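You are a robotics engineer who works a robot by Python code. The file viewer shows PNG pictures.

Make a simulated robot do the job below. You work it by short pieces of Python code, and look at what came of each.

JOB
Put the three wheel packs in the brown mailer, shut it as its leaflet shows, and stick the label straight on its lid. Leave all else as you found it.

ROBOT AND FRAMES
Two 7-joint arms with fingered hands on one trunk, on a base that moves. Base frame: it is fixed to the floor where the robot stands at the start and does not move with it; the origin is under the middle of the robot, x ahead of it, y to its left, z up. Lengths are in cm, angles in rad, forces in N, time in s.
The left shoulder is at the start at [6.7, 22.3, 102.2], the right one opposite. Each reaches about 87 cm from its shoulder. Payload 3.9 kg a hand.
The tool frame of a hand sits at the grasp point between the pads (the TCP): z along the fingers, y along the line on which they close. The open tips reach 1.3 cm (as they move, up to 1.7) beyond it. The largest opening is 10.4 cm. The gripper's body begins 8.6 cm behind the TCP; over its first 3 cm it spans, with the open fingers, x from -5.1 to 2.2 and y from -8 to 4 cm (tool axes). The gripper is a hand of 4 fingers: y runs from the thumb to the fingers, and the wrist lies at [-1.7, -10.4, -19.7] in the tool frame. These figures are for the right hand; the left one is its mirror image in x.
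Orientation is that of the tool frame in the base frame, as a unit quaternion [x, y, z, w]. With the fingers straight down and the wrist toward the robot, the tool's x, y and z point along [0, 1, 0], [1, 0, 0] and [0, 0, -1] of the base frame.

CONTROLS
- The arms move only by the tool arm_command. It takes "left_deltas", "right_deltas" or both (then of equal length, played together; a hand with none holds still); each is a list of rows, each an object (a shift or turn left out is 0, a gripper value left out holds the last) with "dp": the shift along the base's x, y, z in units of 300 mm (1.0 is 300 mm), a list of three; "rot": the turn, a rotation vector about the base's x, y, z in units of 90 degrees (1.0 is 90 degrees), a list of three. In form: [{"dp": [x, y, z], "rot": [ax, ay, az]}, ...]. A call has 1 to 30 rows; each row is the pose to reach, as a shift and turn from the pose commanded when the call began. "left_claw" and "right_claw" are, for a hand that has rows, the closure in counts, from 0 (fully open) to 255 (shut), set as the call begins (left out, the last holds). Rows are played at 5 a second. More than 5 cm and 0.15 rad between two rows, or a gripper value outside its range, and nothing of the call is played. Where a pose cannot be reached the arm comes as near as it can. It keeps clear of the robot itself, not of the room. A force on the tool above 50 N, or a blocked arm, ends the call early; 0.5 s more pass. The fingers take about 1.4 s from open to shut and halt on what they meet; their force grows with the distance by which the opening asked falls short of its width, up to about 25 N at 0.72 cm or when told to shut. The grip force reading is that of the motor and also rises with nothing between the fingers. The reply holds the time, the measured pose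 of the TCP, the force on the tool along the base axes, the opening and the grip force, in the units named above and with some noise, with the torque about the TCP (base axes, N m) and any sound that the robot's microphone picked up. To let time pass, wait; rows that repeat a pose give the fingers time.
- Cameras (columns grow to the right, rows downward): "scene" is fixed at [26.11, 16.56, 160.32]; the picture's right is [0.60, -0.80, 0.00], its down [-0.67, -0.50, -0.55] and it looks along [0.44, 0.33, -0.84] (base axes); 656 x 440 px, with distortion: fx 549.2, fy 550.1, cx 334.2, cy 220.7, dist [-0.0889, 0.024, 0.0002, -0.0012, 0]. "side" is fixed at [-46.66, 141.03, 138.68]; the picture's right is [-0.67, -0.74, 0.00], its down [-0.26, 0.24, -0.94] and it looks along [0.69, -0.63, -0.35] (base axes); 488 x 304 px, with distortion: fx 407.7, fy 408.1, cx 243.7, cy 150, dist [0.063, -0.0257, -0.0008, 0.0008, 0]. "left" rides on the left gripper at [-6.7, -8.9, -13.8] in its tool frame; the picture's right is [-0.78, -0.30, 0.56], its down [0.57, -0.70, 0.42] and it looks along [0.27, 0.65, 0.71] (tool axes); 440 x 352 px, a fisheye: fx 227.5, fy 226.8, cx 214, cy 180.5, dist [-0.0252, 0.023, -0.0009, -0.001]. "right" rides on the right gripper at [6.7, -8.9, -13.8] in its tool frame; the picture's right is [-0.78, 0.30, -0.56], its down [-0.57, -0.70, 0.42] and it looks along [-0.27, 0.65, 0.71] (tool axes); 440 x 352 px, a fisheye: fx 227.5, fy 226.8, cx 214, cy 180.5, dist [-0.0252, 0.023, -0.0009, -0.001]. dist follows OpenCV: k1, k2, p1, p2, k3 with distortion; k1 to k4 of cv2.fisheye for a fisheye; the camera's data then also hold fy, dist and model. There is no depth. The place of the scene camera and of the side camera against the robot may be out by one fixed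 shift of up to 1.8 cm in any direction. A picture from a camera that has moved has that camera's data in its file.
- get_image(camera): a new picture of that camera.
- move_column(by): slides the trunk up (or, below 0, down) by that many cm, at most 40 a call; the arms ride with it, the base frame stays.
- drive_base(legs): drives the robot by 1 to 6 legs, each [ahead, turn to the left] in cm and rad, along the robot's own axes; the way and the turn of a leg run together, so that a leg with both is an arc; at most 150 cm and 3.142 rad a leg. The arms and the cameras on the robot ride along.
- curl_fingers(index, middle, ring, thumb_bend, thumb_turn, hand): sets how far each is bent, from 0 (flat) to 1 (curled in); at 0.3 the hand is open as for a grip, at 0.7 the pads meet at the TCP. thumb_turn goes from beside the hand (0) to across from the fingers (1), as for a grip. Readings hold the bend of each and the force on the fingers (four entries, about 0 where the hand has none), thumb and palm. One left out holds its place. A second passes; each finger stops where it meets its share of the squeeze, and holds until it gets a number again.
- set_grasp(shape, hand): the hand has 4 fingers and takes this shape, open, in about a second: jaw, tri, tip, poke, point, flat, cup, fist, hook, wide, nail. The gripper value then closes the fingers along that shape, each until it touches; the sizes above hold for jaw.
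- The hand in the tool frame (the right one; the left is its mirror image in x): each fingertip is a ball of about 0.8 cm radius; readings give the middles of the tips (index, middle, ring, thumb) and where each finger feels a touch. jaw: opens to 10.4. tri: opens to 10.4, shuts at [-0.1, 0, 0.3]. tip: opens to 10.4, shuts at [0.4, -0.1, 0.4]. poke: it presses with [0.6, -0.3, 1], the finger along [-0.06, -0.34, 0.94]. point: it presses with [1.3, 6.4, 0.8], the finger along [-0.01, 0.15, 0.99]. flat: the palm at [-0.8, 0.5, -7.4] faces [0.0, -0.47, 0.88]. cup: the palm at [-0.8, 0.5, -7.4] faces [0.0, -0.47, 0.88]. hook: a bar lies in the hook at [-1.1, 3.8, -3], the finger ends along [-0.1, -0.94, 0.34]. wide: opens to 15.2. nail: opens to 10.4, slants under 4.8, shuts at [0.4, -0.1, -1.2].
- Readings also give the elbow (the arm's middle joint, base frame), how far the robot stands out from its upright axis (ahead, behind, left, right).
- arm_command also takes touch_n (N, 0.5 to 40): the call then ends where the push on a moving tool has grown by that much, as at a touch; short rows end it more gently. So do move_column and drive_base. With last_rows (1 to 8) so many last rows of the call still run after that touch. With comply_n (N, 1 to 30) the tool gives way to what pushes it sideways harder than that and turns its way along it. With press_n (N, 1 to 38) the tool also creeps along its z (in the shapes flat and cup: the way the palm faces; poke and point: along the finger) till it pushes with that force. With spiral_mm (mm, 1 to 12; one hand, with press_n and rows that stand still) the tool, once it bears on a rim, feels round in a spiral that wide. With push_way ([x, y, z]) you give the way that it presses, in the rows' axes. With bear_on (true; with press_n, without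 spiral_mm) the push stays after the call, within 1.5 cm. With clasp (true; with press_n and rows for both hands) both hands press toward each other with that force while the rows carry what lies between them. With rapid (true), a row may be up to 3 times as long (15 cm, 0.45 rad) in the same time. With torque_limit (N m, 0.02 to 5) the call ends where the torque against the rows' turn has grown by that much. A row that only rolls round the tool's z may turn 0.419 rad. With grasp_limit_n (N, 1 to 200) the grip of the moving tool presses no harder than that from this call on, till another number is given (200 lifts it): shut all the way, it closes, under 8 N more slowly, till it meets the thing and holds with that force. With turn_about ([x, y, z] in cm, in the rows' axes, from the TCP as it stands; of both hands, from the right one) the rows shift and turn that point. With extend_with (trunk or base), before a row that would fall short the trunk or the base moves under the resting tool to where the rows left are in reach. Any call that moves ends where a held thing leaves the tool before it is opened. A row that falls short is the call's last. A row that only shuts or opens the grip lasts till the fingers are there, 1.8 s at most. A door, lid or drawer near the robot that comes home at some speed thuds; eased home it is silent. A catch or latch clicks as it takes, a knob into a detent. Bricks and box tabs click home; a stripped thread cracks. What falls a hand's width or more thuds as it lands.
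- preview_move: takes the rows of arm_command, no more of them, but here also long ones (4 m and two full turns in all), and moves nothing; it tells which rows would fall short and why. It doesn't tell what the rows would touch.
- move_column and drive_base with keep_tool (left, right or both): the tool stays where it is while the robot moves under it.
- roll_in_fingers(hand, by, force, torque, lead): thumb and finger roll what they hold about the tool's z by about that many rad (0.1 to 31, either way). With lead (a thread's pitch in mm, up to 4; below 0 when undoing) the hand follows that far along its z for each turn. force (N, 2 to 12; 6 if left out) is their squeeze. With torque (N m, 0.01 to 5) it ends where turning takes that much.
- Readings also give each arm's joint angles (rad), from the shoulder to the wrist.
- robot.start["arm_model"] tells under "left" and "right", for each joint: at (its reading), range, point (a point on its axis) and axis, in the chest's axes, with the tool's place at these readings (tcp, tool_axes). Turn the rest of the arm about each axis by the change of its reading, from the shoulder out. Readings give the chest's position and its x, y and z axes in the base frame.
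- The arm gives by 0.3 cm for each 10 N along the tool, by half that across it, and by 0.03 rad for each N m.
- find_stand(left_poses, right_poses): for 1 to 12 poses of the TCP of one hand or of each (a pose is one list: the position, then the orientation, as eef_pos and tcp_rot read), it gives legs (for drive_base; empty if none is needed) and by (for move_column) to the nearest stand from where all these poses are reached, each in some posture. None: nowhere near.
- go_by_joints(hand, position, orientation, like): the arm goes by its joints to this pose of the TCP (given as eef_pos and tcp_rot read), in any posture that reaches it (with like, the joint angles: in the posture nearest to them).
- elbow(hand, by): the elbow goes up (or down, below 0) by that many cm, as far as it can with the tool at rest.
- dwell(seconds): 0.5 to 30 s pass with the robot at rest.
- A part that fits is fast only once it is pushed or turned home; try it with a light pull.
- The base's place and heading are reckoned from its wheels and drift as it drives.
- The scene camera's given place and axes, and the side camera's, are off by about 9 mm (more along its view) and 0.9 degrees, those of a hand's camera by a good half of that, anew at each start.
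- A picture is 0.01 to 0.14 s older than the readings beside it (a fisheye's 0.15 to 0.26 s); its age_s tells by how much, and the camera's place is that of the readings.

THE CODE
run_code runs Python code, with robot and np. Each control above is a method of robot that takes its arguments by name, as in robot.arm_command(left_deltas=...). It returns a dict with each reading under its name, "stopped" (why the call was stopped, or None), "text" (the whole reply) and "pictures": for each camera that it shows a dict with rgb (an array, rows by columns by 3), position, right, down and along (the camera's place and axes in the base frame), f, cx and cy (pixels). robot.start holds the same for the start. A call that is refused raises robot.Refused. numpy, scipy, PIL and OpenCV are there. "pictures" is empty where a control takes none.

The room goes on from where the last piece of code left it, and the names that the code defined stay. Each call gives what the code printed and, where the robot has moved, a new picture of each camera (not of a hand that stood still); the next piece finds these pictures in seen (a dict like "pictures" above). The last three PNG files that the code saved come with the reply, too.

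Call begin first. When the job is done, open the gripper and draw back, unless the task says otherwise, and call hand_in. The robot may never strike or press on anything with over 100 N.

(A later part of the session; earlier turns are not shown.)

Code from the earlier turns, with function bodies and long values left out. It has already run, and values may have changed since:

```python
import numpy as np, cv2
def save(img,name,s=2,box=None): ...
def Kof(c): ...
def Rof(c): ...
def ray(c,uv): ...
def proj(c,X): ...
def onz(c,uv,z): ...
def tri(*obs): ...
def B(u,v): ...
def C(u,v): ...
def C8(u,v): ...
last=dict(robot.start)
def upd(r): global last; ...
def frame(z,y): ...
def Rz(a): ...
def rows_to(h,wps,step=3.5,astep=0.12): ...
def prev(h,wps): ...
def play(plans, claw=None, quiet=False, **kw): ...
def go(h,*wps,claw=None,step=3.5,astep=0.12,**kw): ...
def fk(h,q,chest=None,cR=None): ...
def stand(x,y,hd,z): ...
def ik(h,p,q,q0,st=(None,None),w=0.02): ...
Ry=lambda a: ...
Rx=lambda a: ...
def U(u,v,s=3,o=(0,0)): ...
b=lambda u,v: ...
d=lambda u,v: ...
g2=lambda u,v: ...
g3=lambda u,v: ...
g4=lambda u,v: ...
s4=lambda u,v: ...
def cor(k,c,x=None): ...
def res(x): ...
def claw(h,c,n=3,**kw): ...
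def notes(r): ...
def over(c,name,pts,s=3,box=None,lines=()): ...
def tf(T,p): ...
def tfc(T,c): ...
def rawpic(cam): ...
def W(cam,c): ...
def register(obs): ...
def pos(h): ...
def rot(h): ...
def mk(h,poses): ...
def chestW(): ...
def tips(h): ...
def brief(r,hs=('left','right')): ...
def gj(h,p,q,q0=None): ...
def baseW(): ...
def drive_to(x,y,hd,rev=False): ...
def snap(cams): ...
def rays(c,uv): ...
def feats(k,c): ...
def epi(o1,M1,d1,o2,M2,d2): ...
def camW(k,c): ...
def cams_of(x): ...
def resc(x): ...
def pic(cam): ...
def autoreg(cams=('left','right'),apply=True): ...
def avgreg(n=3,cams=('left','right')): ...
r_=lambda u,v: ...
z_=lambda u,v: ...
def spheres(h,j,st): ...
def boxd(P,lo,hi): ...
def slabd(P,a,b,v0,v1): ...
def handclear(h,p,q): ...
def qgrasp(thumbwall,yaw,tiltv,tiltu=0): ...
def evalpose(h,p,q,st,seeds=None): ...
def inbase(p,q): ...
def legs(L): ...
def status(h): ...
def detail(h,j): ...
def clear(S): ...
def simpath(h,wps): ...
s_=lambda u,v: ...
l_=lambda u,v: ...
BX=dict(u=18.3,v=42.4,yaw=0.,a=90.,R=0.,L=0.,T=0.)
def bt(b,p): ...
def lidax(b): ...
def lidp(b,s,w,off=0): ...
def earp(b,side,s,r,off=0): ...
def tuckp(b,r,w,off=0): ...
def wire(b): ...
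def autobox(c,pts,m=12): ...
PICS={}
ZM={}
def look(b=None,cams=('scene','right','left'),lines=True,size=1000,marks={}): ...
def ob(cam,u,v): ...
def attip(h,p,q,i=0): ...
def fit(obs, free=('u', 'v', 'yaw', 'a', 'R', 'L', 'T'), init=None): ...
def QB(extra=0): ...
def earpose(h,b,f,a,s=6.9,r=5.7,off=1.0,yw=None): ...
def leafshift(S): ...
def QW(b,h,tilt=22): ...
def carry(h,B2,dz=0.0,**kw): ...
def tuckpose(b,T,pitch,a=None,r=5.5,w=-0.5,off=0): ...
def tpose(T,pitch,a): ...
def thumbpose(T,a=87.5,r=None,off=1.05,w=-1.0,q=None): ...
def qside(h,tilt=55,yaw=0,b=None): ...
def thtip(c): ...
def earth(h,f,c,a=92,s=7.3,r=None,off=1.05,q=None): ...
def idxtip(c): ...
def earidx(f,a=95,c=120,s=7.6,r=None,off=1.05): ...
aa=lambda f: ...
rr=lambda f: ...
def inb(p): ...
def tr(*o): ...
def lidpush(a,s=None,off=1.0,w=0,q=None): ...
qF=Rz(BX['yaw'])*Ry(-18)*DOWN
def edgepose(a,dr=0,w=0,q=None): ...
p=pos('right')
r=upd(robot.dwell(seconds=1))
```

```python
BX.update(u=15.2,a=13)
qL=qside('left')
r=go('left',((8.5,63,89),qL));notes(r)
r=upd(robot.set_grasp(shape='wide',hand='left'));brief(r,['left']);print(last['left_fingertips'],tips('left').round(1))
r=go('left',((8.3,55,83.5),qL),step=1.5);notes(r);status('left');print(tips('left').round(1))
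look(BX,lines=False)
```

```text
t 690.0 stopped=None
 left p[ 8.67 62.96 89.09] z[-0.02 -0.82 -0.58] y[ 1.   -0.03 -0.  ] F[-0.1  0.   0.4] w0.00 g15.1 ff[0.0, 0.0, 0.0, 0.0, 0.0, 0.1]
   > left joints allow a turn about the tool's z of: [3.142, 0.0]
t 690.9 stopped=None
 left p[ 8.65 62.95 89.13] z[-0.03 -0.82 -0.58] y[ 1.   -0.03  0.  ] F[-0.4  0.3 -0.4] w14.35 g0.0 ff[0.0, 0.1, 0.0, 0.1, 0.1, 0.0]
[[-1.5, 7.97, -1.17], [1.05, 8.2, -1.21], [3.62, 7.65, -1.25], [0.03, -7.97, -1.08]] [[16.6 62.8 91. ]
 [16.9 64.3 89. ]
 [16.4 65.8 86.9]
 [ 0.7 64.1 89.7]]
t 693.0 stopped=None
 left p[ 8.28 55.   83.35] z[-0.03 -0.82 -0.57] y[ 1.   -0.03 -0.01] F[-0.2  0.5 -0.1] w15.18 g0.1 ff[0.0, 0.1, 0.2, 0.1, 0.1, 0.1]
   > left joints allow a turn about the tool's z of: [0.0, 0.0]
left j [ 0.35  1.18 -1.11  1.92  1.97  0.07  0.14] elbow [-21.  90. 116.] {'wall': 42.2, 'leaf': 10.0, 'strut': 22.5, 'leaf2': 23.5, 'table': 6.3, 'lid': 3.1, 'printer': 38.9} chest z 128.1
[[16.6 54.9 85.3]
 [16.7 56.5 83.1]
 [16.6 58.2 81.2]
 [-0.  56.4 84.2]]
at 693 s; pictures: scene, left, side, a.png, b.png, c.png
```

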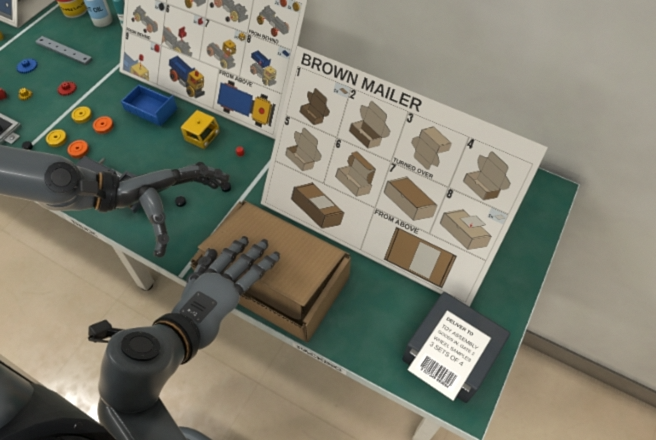

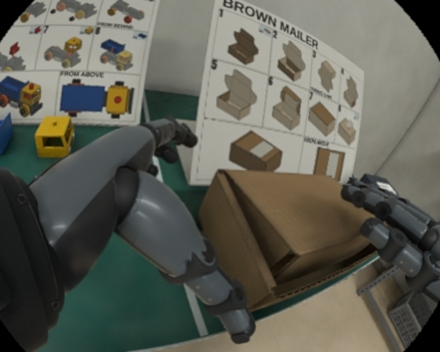

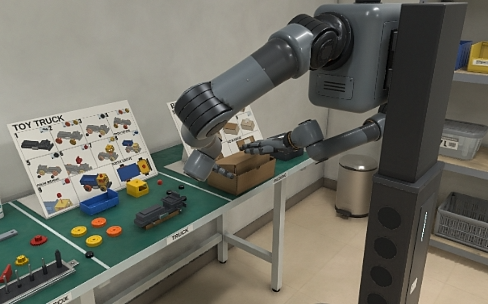

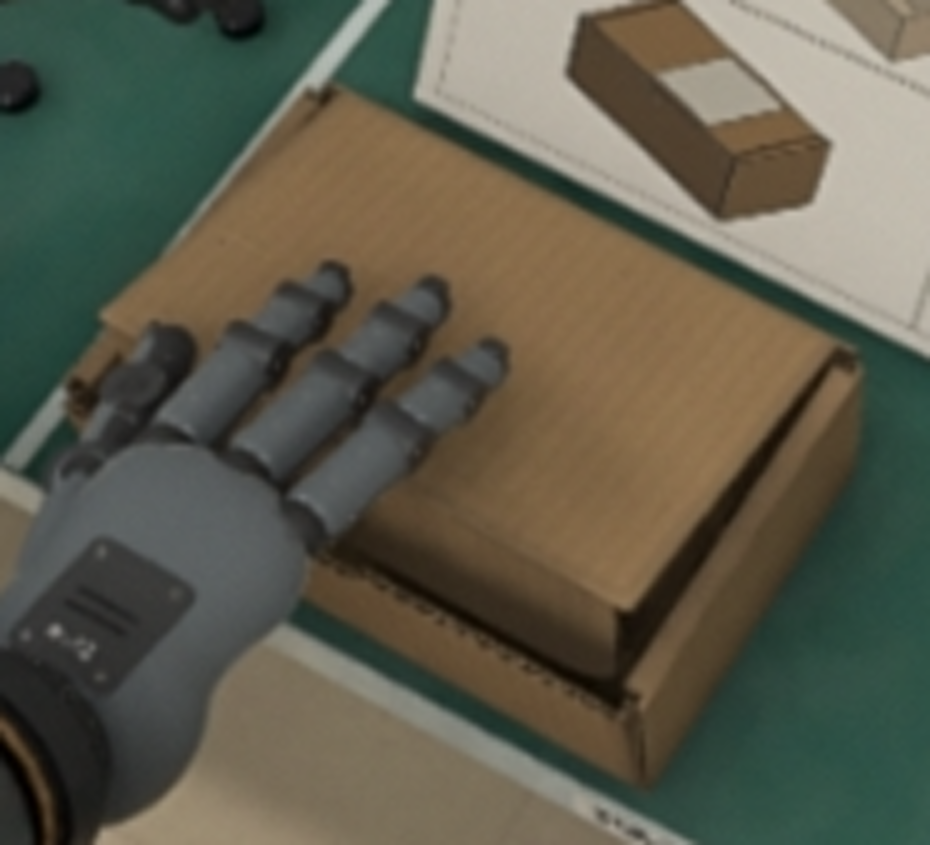

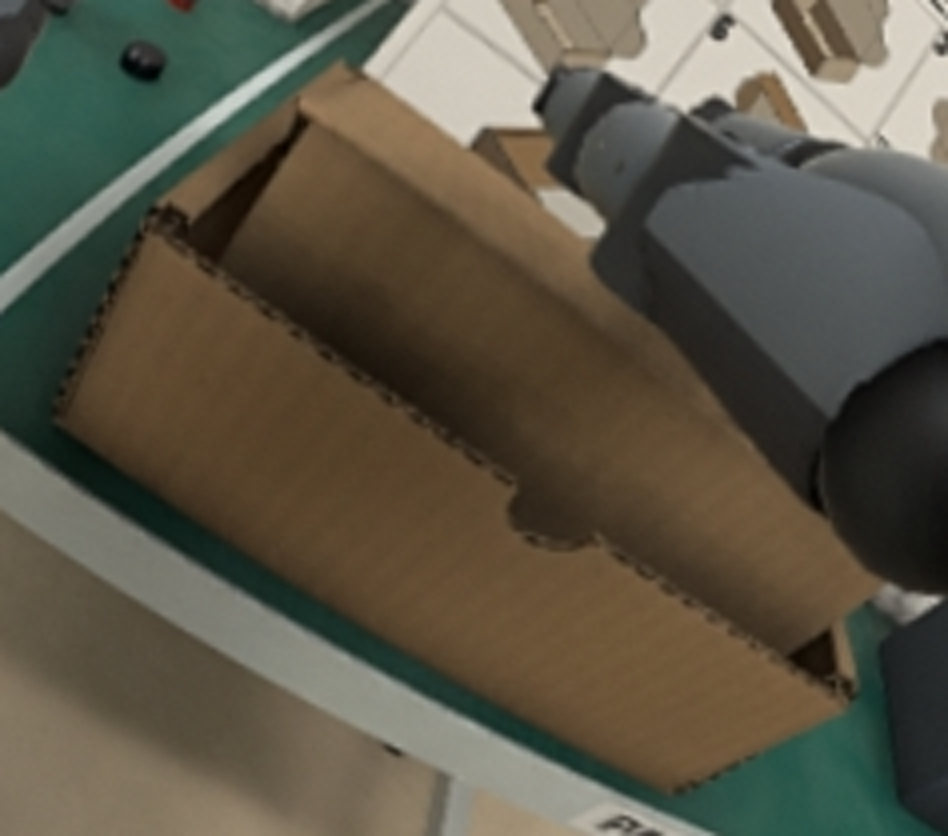

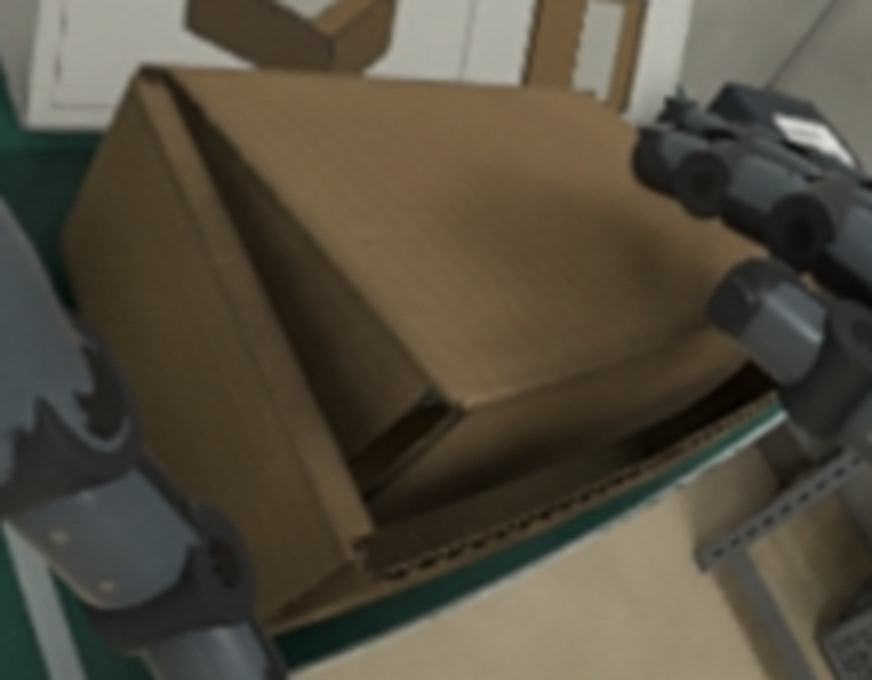

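```python
for n,o in dict(backTop=[('left',146,70),('scene',322,85),('right',340,64)],frontTop=[('left',378,577),('right',152,232),('scene',68,402)],sideFront=[('left',350,545),('right',152,207),('scene',68,380)],FLb=[('left',270,630),('right',55,420)],TL=[('left',458,406),('right',303,108),('scene',103,318)],FRb=[('right',672,793),('scene',645,790)],TR=[('right',885,588),('scene',630,610)],FRt=[('right',850,708),('scene',630,715)]).items():
    r=tr(*o);print(n,r[0].round(2),inb(r[0]),r[1])
print(onz(PICS['left'],U(62,240,*ZM['left']),75.0),onz(PICS['left'],U(270,630,*ZM['left']),75.0))
print(onz(PICS['left'],U(28,125,*ZM['left']),75.3))
```

```text
backTop [15.36 51.46 82.43] [-0.19 10.71 82.43] [0.14, 0.14, 0.25]
frontTop [ 1.08 51.69 82.37] [-14.48  10.47  82.37] [0.06, 0.07, 0.09]
sideFront [ 1.78 52.1  82.44] [-13.79  10.9   82.44] [0.07, 0.07, 0.03]
FLb [ 1.06 51.39 76.57] [-14.49  10.17  76.57] [0.54, 0.54]
TL [ 3.01 50.77 85.63] [-12.51   9.61  85.63] [0.1, 0.12, 0.03]
FRb [ 1.06 30.4  75.3 ] [-13.79 -10.81  75.3 ] [0.03, 0.03]
TR [ 2.71 31.52 84.92] [-12.18  -9.64  84.92] [0.01, 0.01]
FRt [ 0.63 30.42 82.39] [-14.22 -10.81  82.39] [0.05, 0.05]
[15.4  51.53 75.  ] [ 1.6  49.95 75.  ]
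[20.35 51.41 75.3 ]
at 693 s; pictures: none, as the robot has not moved
```

```python
r=go('right',((-2.5,41.5,80.5),qF),step=1.0);r=go('right',((-2.85,41.5,77.5),qF),step=0.3,touch_n=6)
r=go('left',((8.3,52,81.0),qL),step=0.7)
r=go('left',((8.3,49.2,79.5),qL),step=0.25,touch_n=2.5);notes(r)
def touch(r,h): print([l for l in r['text'].split('\n') if l.startswith(h+'_') and ('touch' in l or 'finger' in l)])
touch(r,'left');print(tips('left').round(1))
look(dict(BX,a=0),lines=False)
```

```text
t 694.1 stopped=None
 right p[-2.71 41.47 80.52] z[ 0.31 -0.01 -0.95] y[ 0.95 -0.03  0.31] F[0.5 0.7 0.5] w9.60 g0.1 ff[0.3, 0.0, 0.0, 0.0, 0.0, 0.0]
t 696.8 stopped=None
 right p[-2.62 41.43 77.47] z[ 0.31 -0.01 -0.95] y[ 0.95 -0.03  0.31] F[ 0.4 -0.1  1.7] w9.60 g0.1 ff[0.2, 1.2, 0.0, 0.0, 0.0, 0.0]
t 698.5 stopped=None
 left p[ 8.26 52.1  81.08] z[-0.03 -0.82 -0.57] y[ 1.   -0.03  0.  ] F[-0.9  0.  -1.2] w15.18 g0.1 ff[0.0, 0.0, 0.1, 0.1, 0.0, 0.1]
t 700.6 stopped=stopped in row 8 (left hand): the force on the tool changed by as much as was asked; the commanded pose now lies on the row's line, as far along as the tool got
 left p[ 8.35 50.94 80.37] z[-0.03 -0.82 -0.57] y[ 1.   -0.04  0.  ] F[0.5 0.3 0.2] w15.18 g0.1 ff[0.0, 0.0, 0.0, 0.1, 0.3, 0.1]
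  !! left off by 1.95 cm 0.004 rad
   > left joints allow a turn about the tool's z of: [0.0, -0.524]
   > stopped in row 8 (left hand): the force on the tool changed by as much as was asked; the commanded pose now lies on the row's line, as far along as the tool got
['left_finger forces: [0.0, 0.0, 0.0, 0.1, 0.3, 0.1]', 'left_fingertips: [[-1.47, 8.36, -1.5], [1.11, 8.42, -1.3], [3.67, 8.24, -1.62], [0.08, -8.41, -1.51]]', 'left_touch: [-, -, -, [-0.79, -6.56, -1.7]]']
[[16.7 51.  82.4]
 [16.8 52.3 80.2]
 [16.7 54.1 78.3]
 [-0.  52.5 81.2]]
at 701 s; pictures: scene, right, left, side, a.png, b.png, c.png
```

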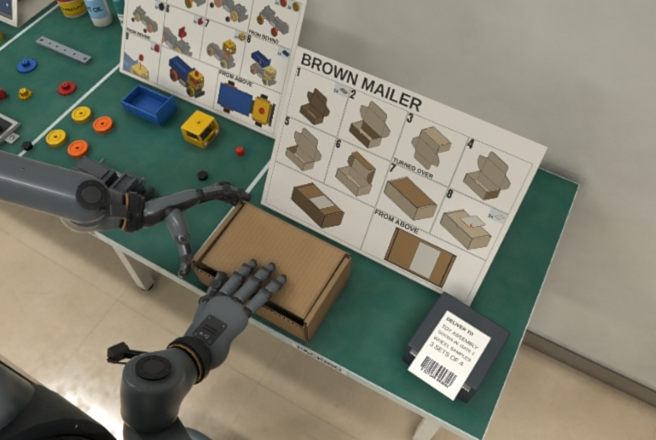

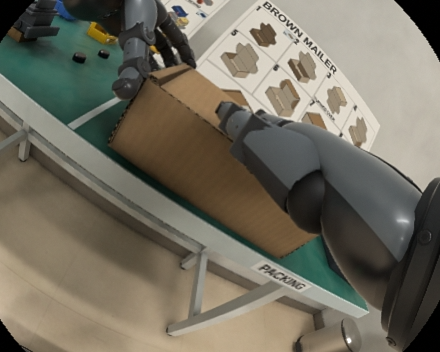

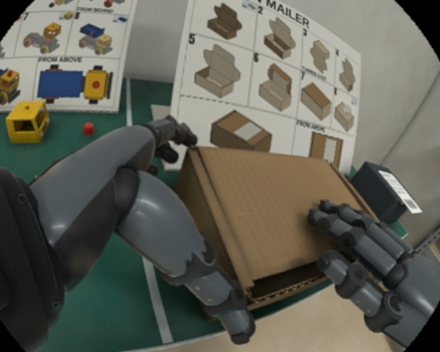

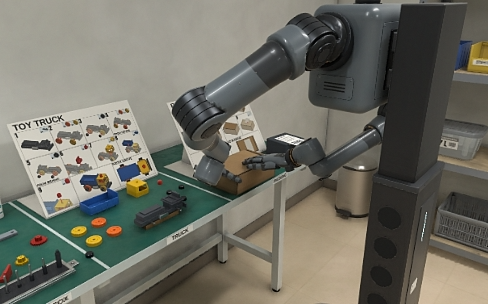

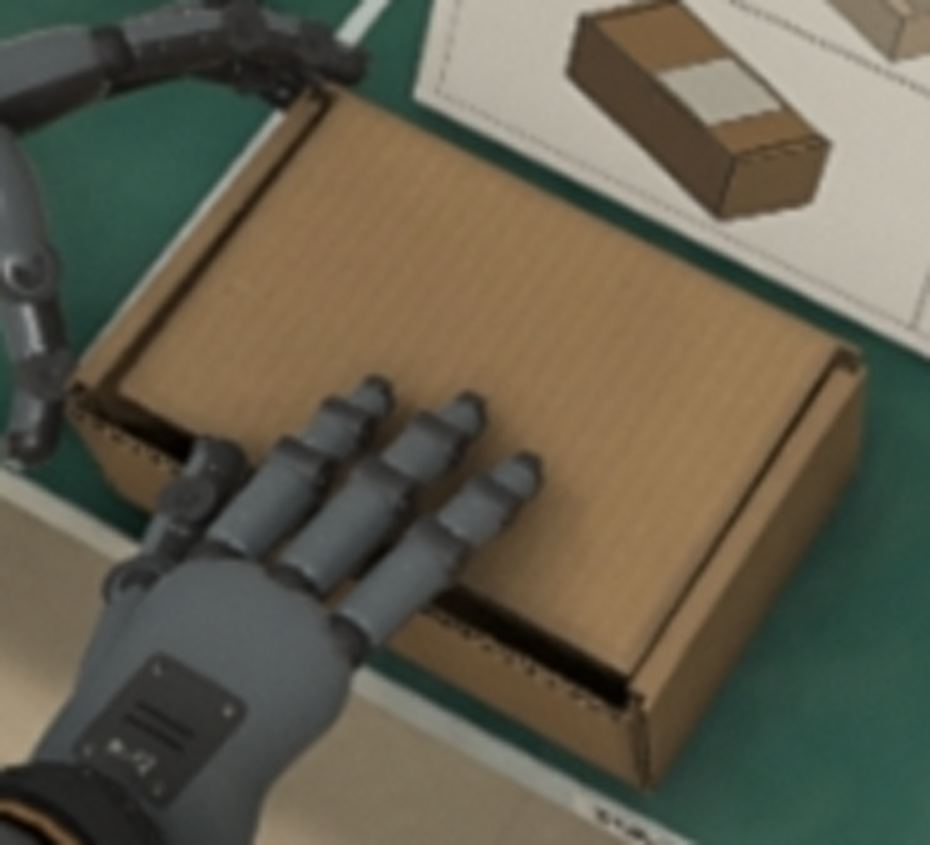

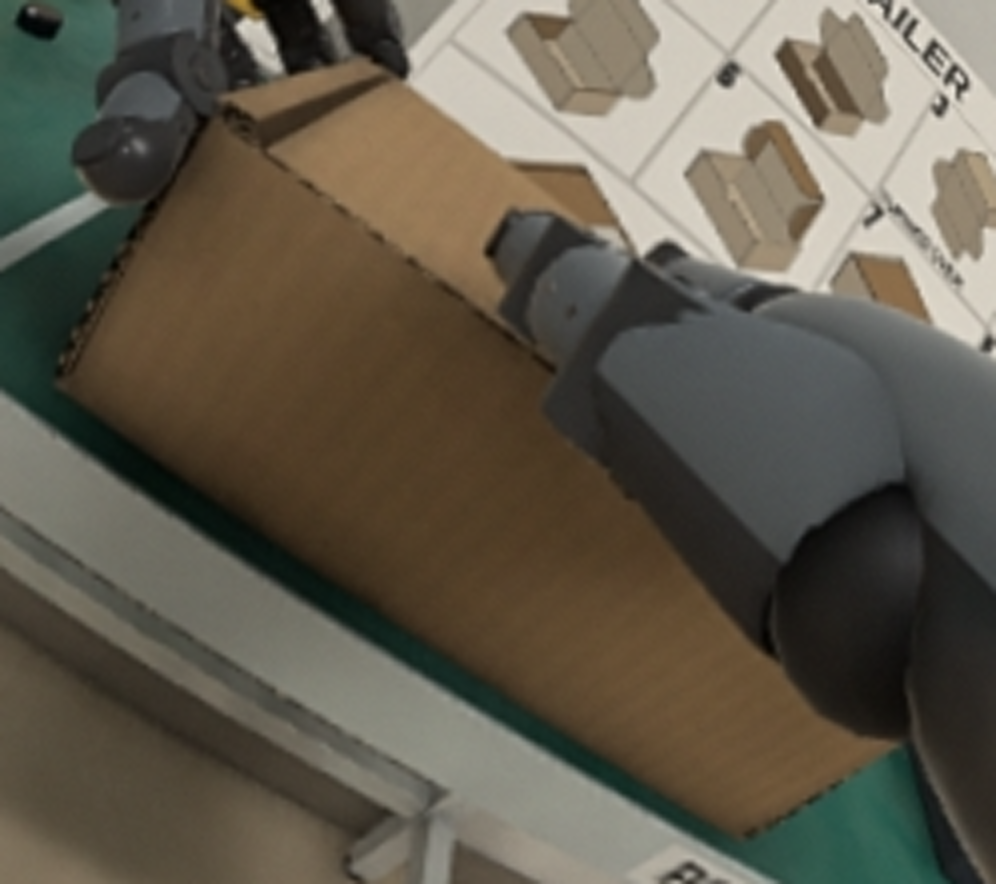

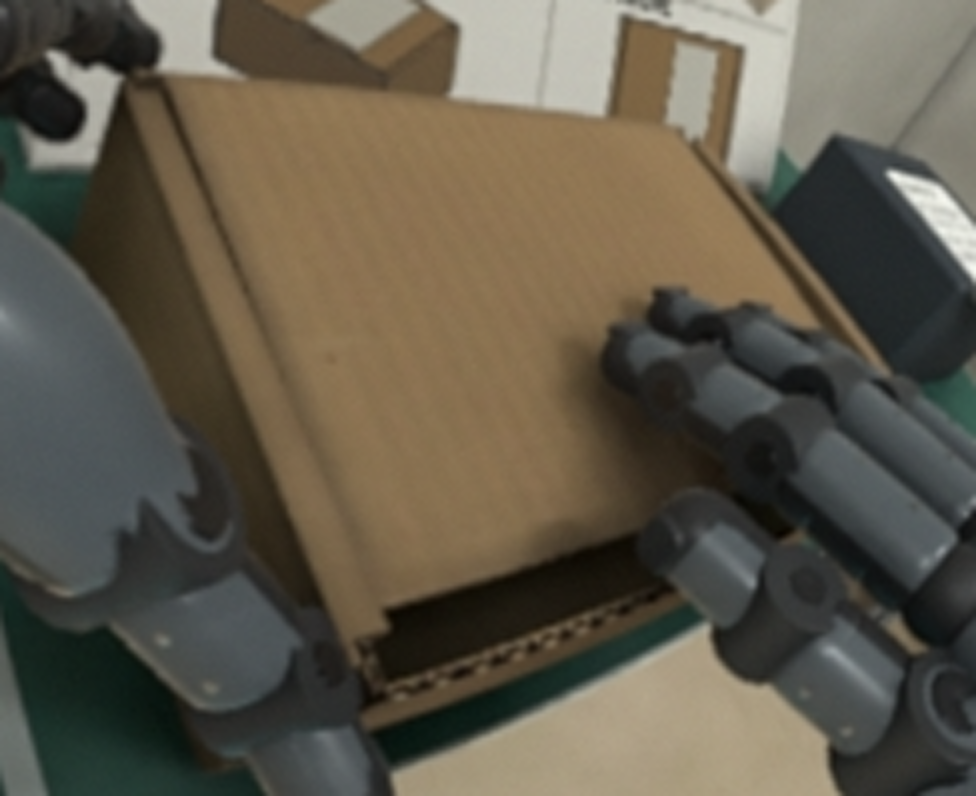

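```python
for n,uv in dict(outB=(122,85),outF=(345,645),inB=(160,82),inF=(388,628),outM=(232,370),lidFL=(386,612)).items(): print(n,onz(PICS['left'],U(*uv,*ZM['left']),82.55).round(2))
r=go('left',((8.3,57,85),qL),((8.3,62,89),qL),step=2.0)
r=upd(robot.set_grasp(shape='poke',hand='left'))
qK=QW(BX,'left',40)
prev('left',[((8.3,58,88),qK),((8.3,52,84),qK)]);simpath('left',[((8.3,58,88),qK),((8.3,52,84),qK)])
r=go('left',((8.3,58,88),qK));notes(r);print(last['left_fingertips'],tips('left').round(1));status('left')
r=go('right',((-2.5,41.5,84),qF),((-2.5,40,88),qF),step=1.0)
look(BX,lines=False)
```

```text
outB [14.68 51.92 82.55]
outF [ 1.84 52.16 82.55]
inB [14.88 50.94 82.55]
inF [ 1.91 51.37 82.55]
outM [ 6.85 52.09 82.55]
lidFL [ 2.16 51.29 82.55]
t 702.7 stopped=None
 left p[ 8.12 61.82 89.21] z[-0.02 -0.82 -0.57] y[ 1.   -0.03  0.  ] F[ 0.   0.1 -0.3] w15.21 g0.0 ff[0.0, 0.0, 0.0, 0.0, 0.0, 0.0]
every row is in reach
left fingertips at the last pose, as now bent (base frame): [[51.8, 58.9, 83.4], [53.2, 61.6, 86.9], [55.0, 62.5, 87.1], [50.4, 60.5, 86.6]]
[ 8.1 61.5 89. ] e0.0 [-0.15  1.07 -0.36  1.94  2.05 -0.46 -0.26] [-31.  90. 113.] {'wall': 41.9, 'leaf': 16.4, 'strut': 25.2}
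[ 8.1 61.  88.9] e0.0 [-0.14  0.96 -0.29  1.86  2.1  -0.63 -0.52] [-31.  89. 111.] {'wall': 41.5, 'leaf': 15.6, 'strut': 24.5}
[ 8.1 60.5 88.8] e0.0 [-0.1   0.88 -0.25  1.79  2.13 -0.78 -0.75] [-30.  87. 109.] {'wall': 41.3, 'leaf': 14.8, 'strut': 24.1}
[ 8.2 60.  88.6] e0.0 [-0.05  0.83 -0.23  1.72  2.15 -0.92 -0.94] [-29.  86. 108.] {'wall': 41.4, 'leaf': 14.2, 'strut': 23.3}
[ 8.2 59.5 88.4] e0.0 [ 0.    0.79 -0.23  1.65  2.15 -1.05 -1.12] [-27.  85. 107.] {'wall': 41.8, 'leaf': 13.8, 'strut': 22.5}
[ 8.2 59.  88.3] e0.0 [ 0.06  0.76 -0.24  1.6   2.14 -1.16 -1.28] [-26.  85. 107.] {'wall': 42.4, 'leaf': 13.8, 'strut': 22.0}
[ 8.3 58.5 88.2] e0.0 [ 0.12  0.74 -0.26  1.55  2.12 -1.26 -1.44] [-24.  84. 107.] {'wall': 42.5, 'leaf': 14.1, 'strut': 21.7}
[ 8.3 58.  88. ] e0.0 [ 0.17  0.72 -0.28  1.52  2.09 -1.35 -1.58] [-23.  83. 107.] {'wall': 40.9, 'leaf': 14.6, 'strut': 21.8}
[ 8.3 55.  86. ] e0.0 [ 0.19  0.66 -0.33  1.49  2.05 -1.31 -1.6 ] [-22.  82. 106.] {'wall': 40.9, 'leaf': 12.9, 'strut': 20.7}
[ 8.3 52.  84. ] e0.0 [ 0.21  0.6  -0.38  1.45  2.01 -1.26 -1.62] [-21.  80. 105.] {'wall': 40.9, 'leaf': 11.6, 'strut': 20.1}
t 707.6 stopped=None
 left p[ 8.4  57.97 87.98] z[-0.02 -0.64 -0.77] y[-0.03 -0.77  0.64] F[ 0.8 -0.4  0.4] w0.00 g0.0 ff[0.1, 0.0, 0.0, 0.0, 0.1, 0.0]
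   > left joints allow a turn about the tool's z of: [1.92, -1.047]
[[-0.73, 0.0, 0.27], [1.13, -0.49, -4.6], [2.96, -0.78, -5.39], [-0.8, -0.43, -3.96]] [[ 7.7 57.8 87.8]
 [ 9.6 61.3 91.2]
 [11.5 61.9 91.6]
 [ 7.7 60.9 90.7]]
left j [ 0.17  0.69 -0.26  1.51  2.06 -1.37 -1.58] elbow [-23.  83. 107.] {'wall': 40.7, 'leaf': 14.4, 'strut': 21.7, 'leaf2': 27.8, 'table': 10.7, 'lid': 4.7, 'printer': 39.5} chest z 128.06
t 710.4 stopped=None
 right p[-2.44 39.88 87.96] z[ 0.3  -0.01 -0.95] y[ 0.95 -0.03  0.3 ] F[0.3 0.4 0.2] w9.60 g0.0 ff[0.0, 0.0, 0.0, 0.0, 0.1, 0.1]
at 710 s; pictures: scene, right, left, side, a.png, b.png, c.png
```

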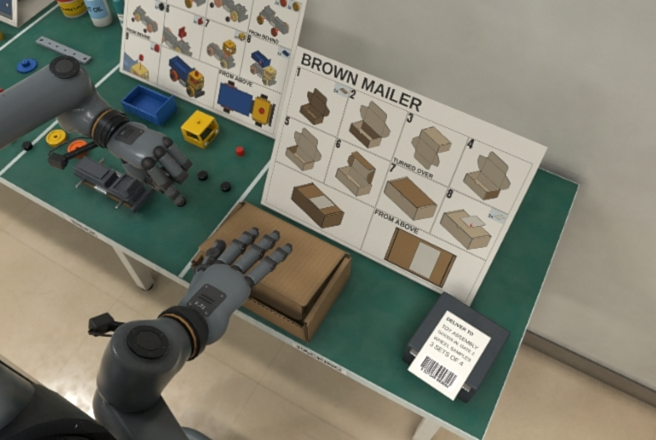

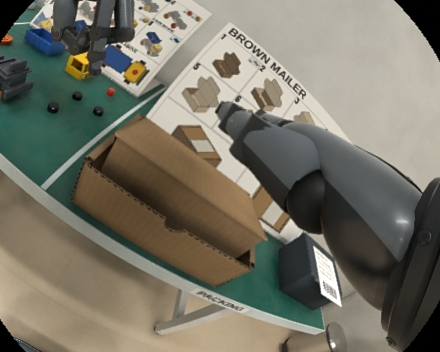

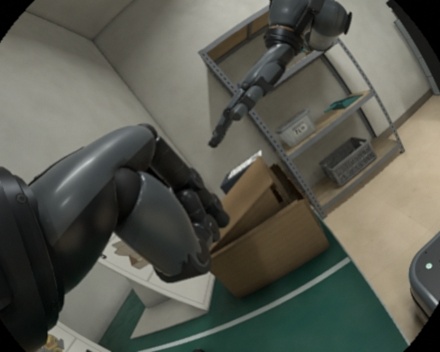

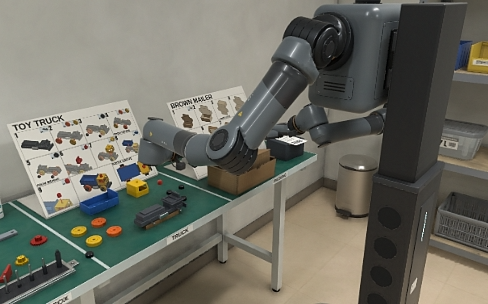

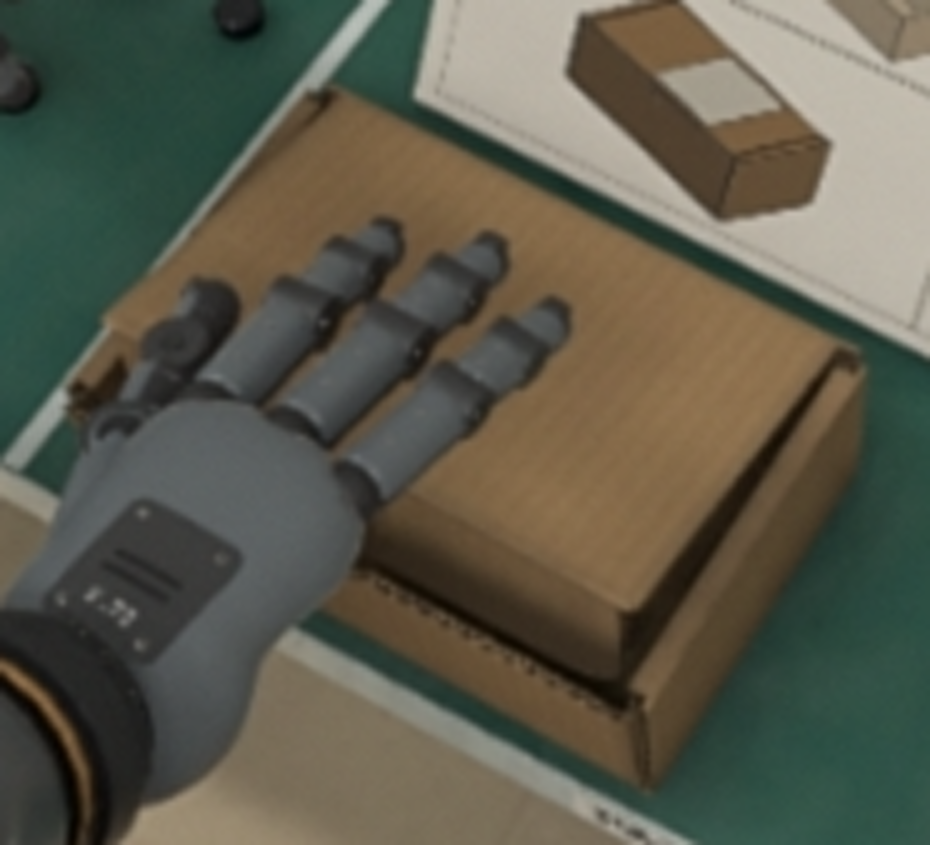

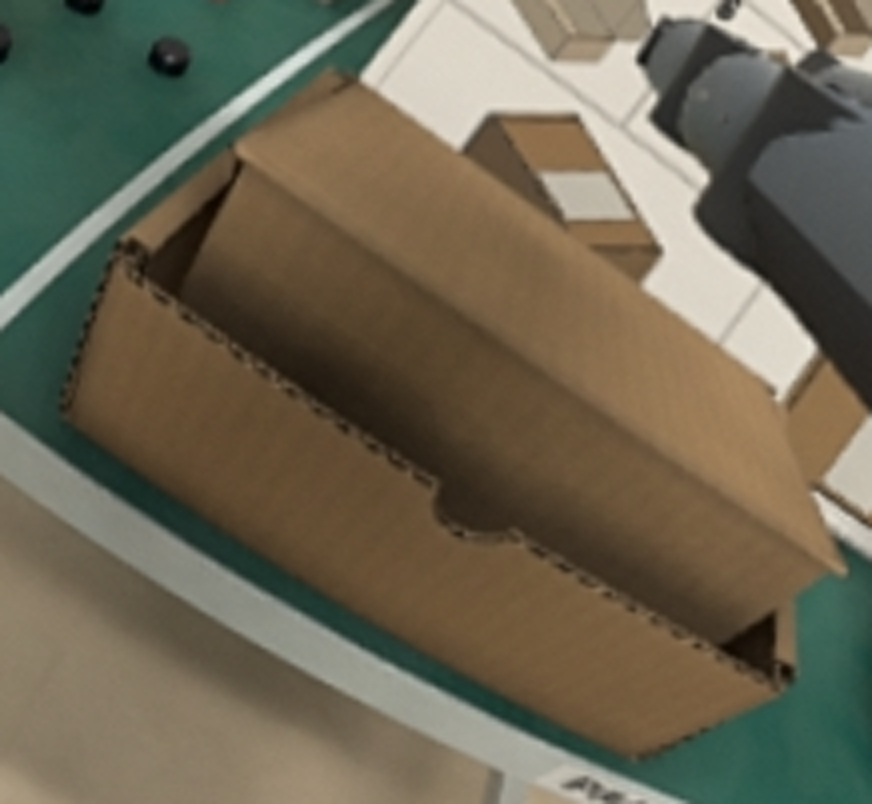

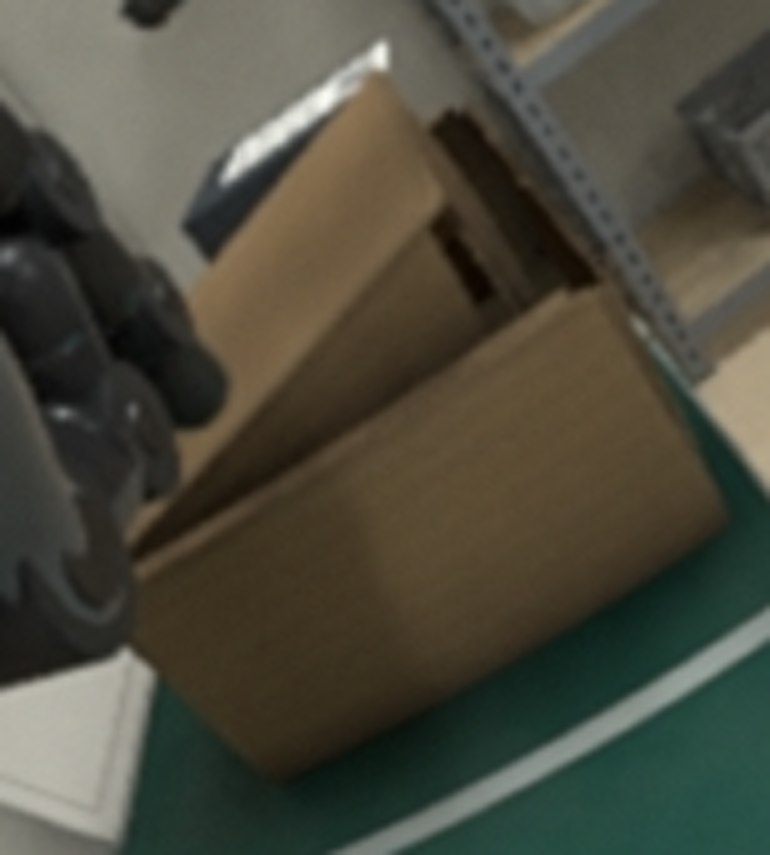

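```python
pK,_=attip('left',(8.3,51.65,84.4),qK,0)
r=go('left',(pK+[0,1.5,2],qK),(pK,qK),step=1.0);print(tips('left').round(2))
c=pic('right');PICS['right']=c
def zoom(cam,p,name,half=40,s=8,marks={},lines=()):
    c=pic(cam);PICS[cam]=c;uv=proj(c,np.array(p,float))[0];H,Wd=c['rgb'].shape[:2]
    x0=int(np.clip(uv[0]-half,0,Wd-2*half));y0=int(np.clip(uv[1]-half,0,H-2*half));ZM[cam]=(s,(x0,y0))
    over(c,name,marks,s,(x0,y0,x0+2*half,y0+2*half),lines)
t=tips('left')[0];L=[[t,t-[0,0,1.85]]]
zoom('right',(8.3,51.6,83),'a.png',45,9,lines=L);zoom('scene',(8.3,51.6,83),'b.png',45,9,lines=L);zoom('left',(8.3,51.6,83),'c.png',60,7,lines=L)
```

```text
t 712.5 stopped=None
 left p[ 9.03 51.93 84.45] z[-0.02 -0.64 -0.77] y[-0.03 -0.77  0.64] F[-0.3  0.   0.5] w0.00 g0.1 ff[0.0, 0.0, 0.0, 0.0, 0.1, 0.0]
[[ 8.29 51.78 84.24]
 [10.28 55.22 87.66]
 [12.13 55.88 88.08]
 [ 8.33 54.83 87.21]]
at 712 s; pictures: scene, left, side, a.png, b.png, c.png
```

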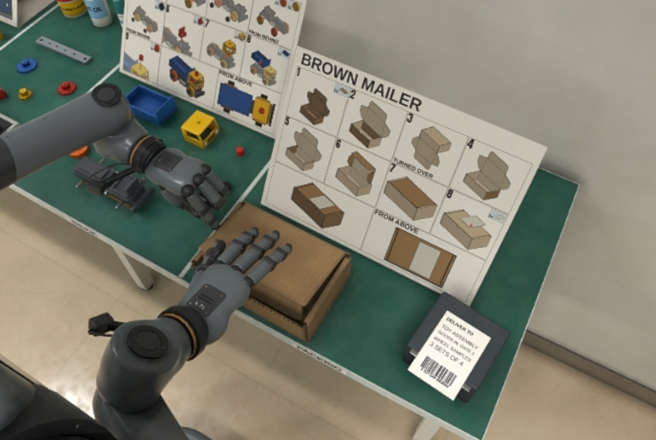

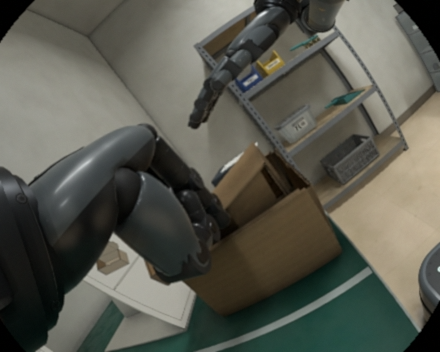

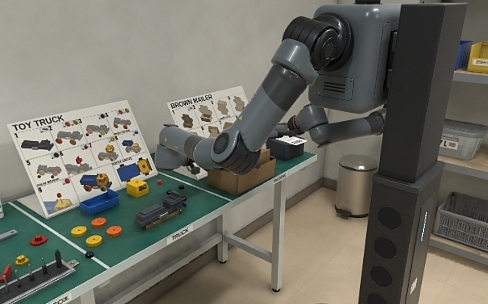

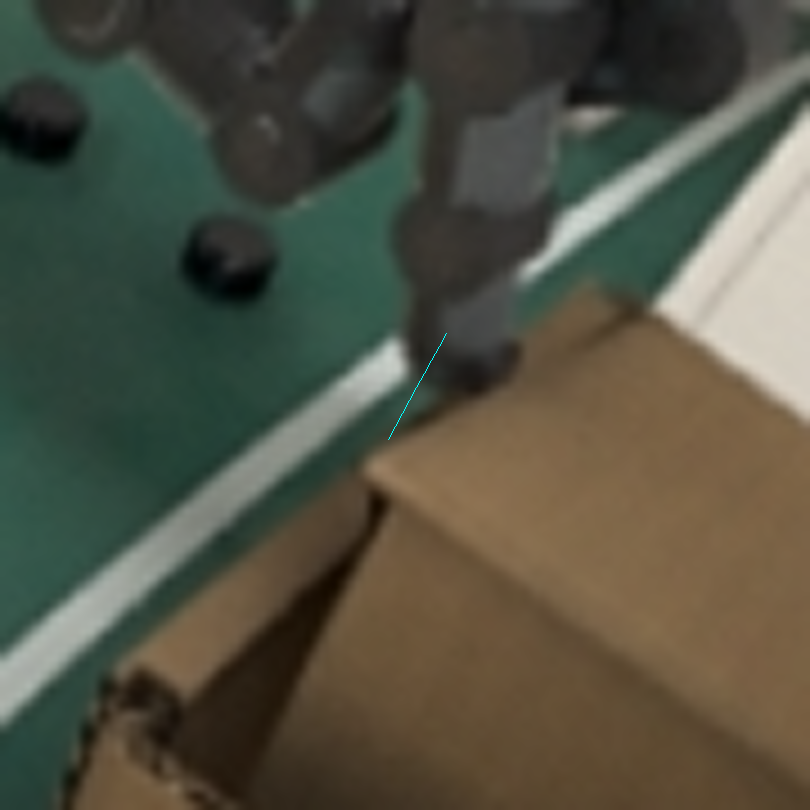

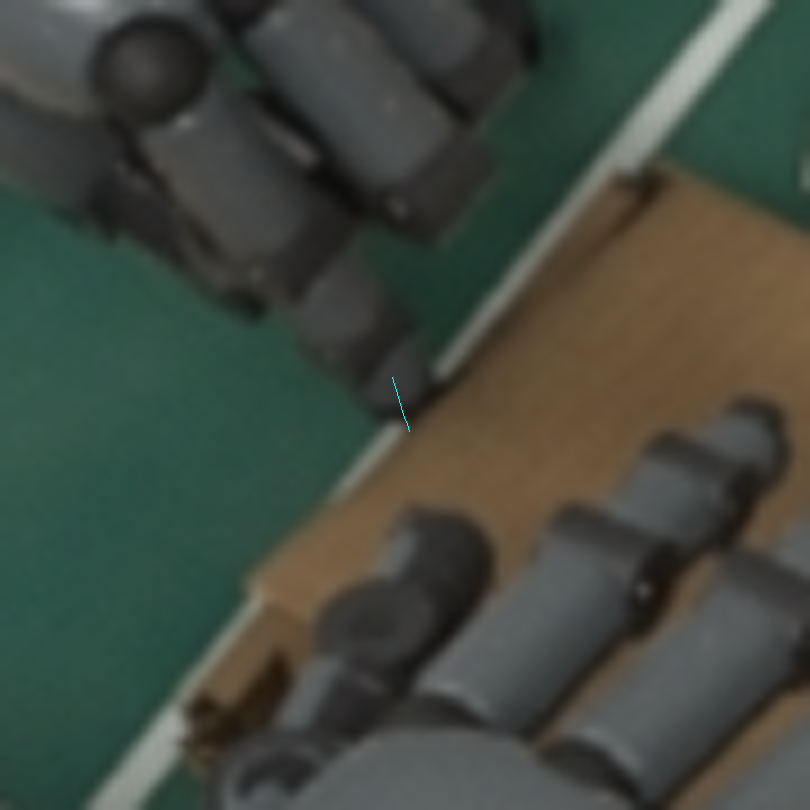

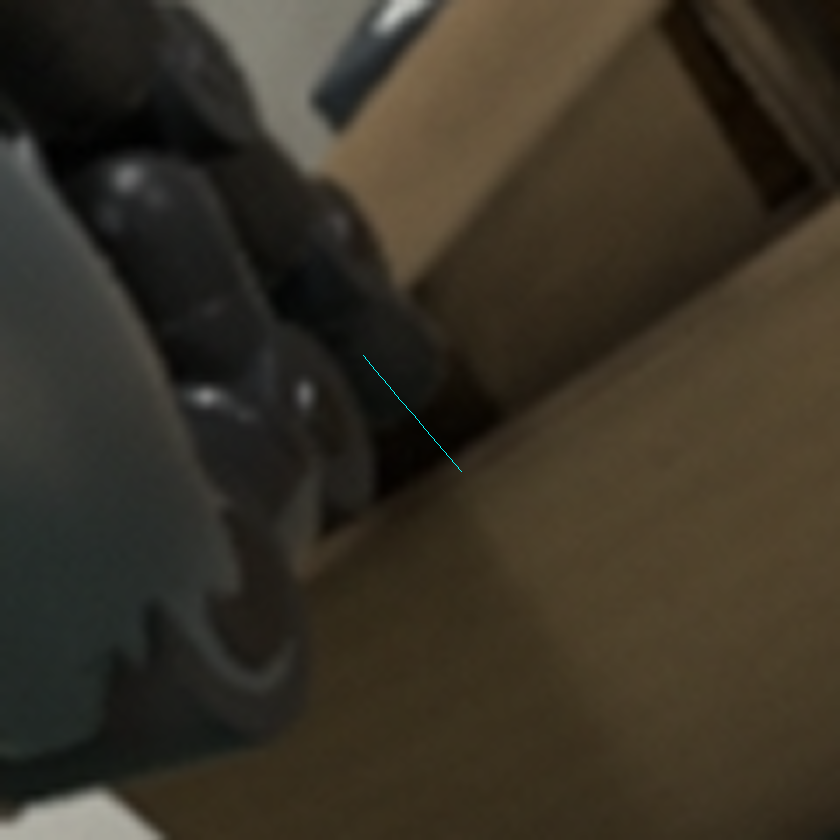

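```python
p=pos('left')
r=go('left',(p+[0,-0.2,-0.3],qK),(p+[0,-0.2,-1.6],qK),step=0.15,touch_n=2.5);touch(r,'left');print(tips('left')[0])
r=upd(robot.arm_command(left_deltas=[{}]*8,press_n=16,bear_on=True,push_way=[0,0,-1]));brief(r,['left']);notes(r);touch(r,'left');print(tips('left')[0])
t=tips('left')[0];L=[[t,t-[0,0,0.8]]]
zoom('right',(6.3,51.6,83),'a.png',60,7,lines=L);zoom('scene',(8.3,45,83),'b.png',90,5,lines=L);zoom('left',(6.3,51.6,83),'c.png',90,5,lines=L)
```

```text
t 715.2 stopped=stopped in row 11 (left hand): the force on the tool changed by as much as was asked; the commanded pose now lies on the row's line, as far along as the tool got
 left p[ 9.07 51.63 83.4 ] z[-0.01 -0.65 -0.76] y[-0.02 -0.76  0.65] F[-0.3  0.4  2.8] w0.00 g0.0 ff[1.7, 0.0, 0.0, 0.0, 0.1, 0.0]
  !! left off by 0.56 cm 0.012 rad
['left_finger forces: [1.7, 0.0, 0.0, 0.0, 0.1, 0.0]', 'left_fingertips: [[-0.73, 0.0, 0.27], [1.13, -0.49, -4.6], [2.96, -0.78, -5.39], [-0.8, -0.43, -3.96]]', 'left_touch: [[-0.71, -0.43, 0.79], -, -, -]']
[ 8.34 51.48 83.19]
t 717.2 stopped=None
 left p[ 9.24 51.72 83.35] z[-0.02 -0.65 -0.76] y[-0.02 -0.76  0.65] F[-0.3  1.  15.2] w0.00 g0.1 ff[15.3, 0.0, 0.0, 0.0, 0.0, 0.0]
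   > left joints allow a turn about the tool's z of: [1.92, -1.047]
['left_finger forces: [15.3, 0.0, 0.0, 0.0, 0.0, 0.0]', 'left_fingertips: [[-0.68, 0.29, 0.41], [1.13, -0.49, -4.6], [2.96, -0.78, -5.39], [-0.8, -0.43, -3.96]]', 'left_touch: [[-0.75, 0.06, 0.7], -, -, -]']
[ 8.55 51.25 83.23]
at 717 s; pictures: scene, left, side, a.png, b.png, c.png
```

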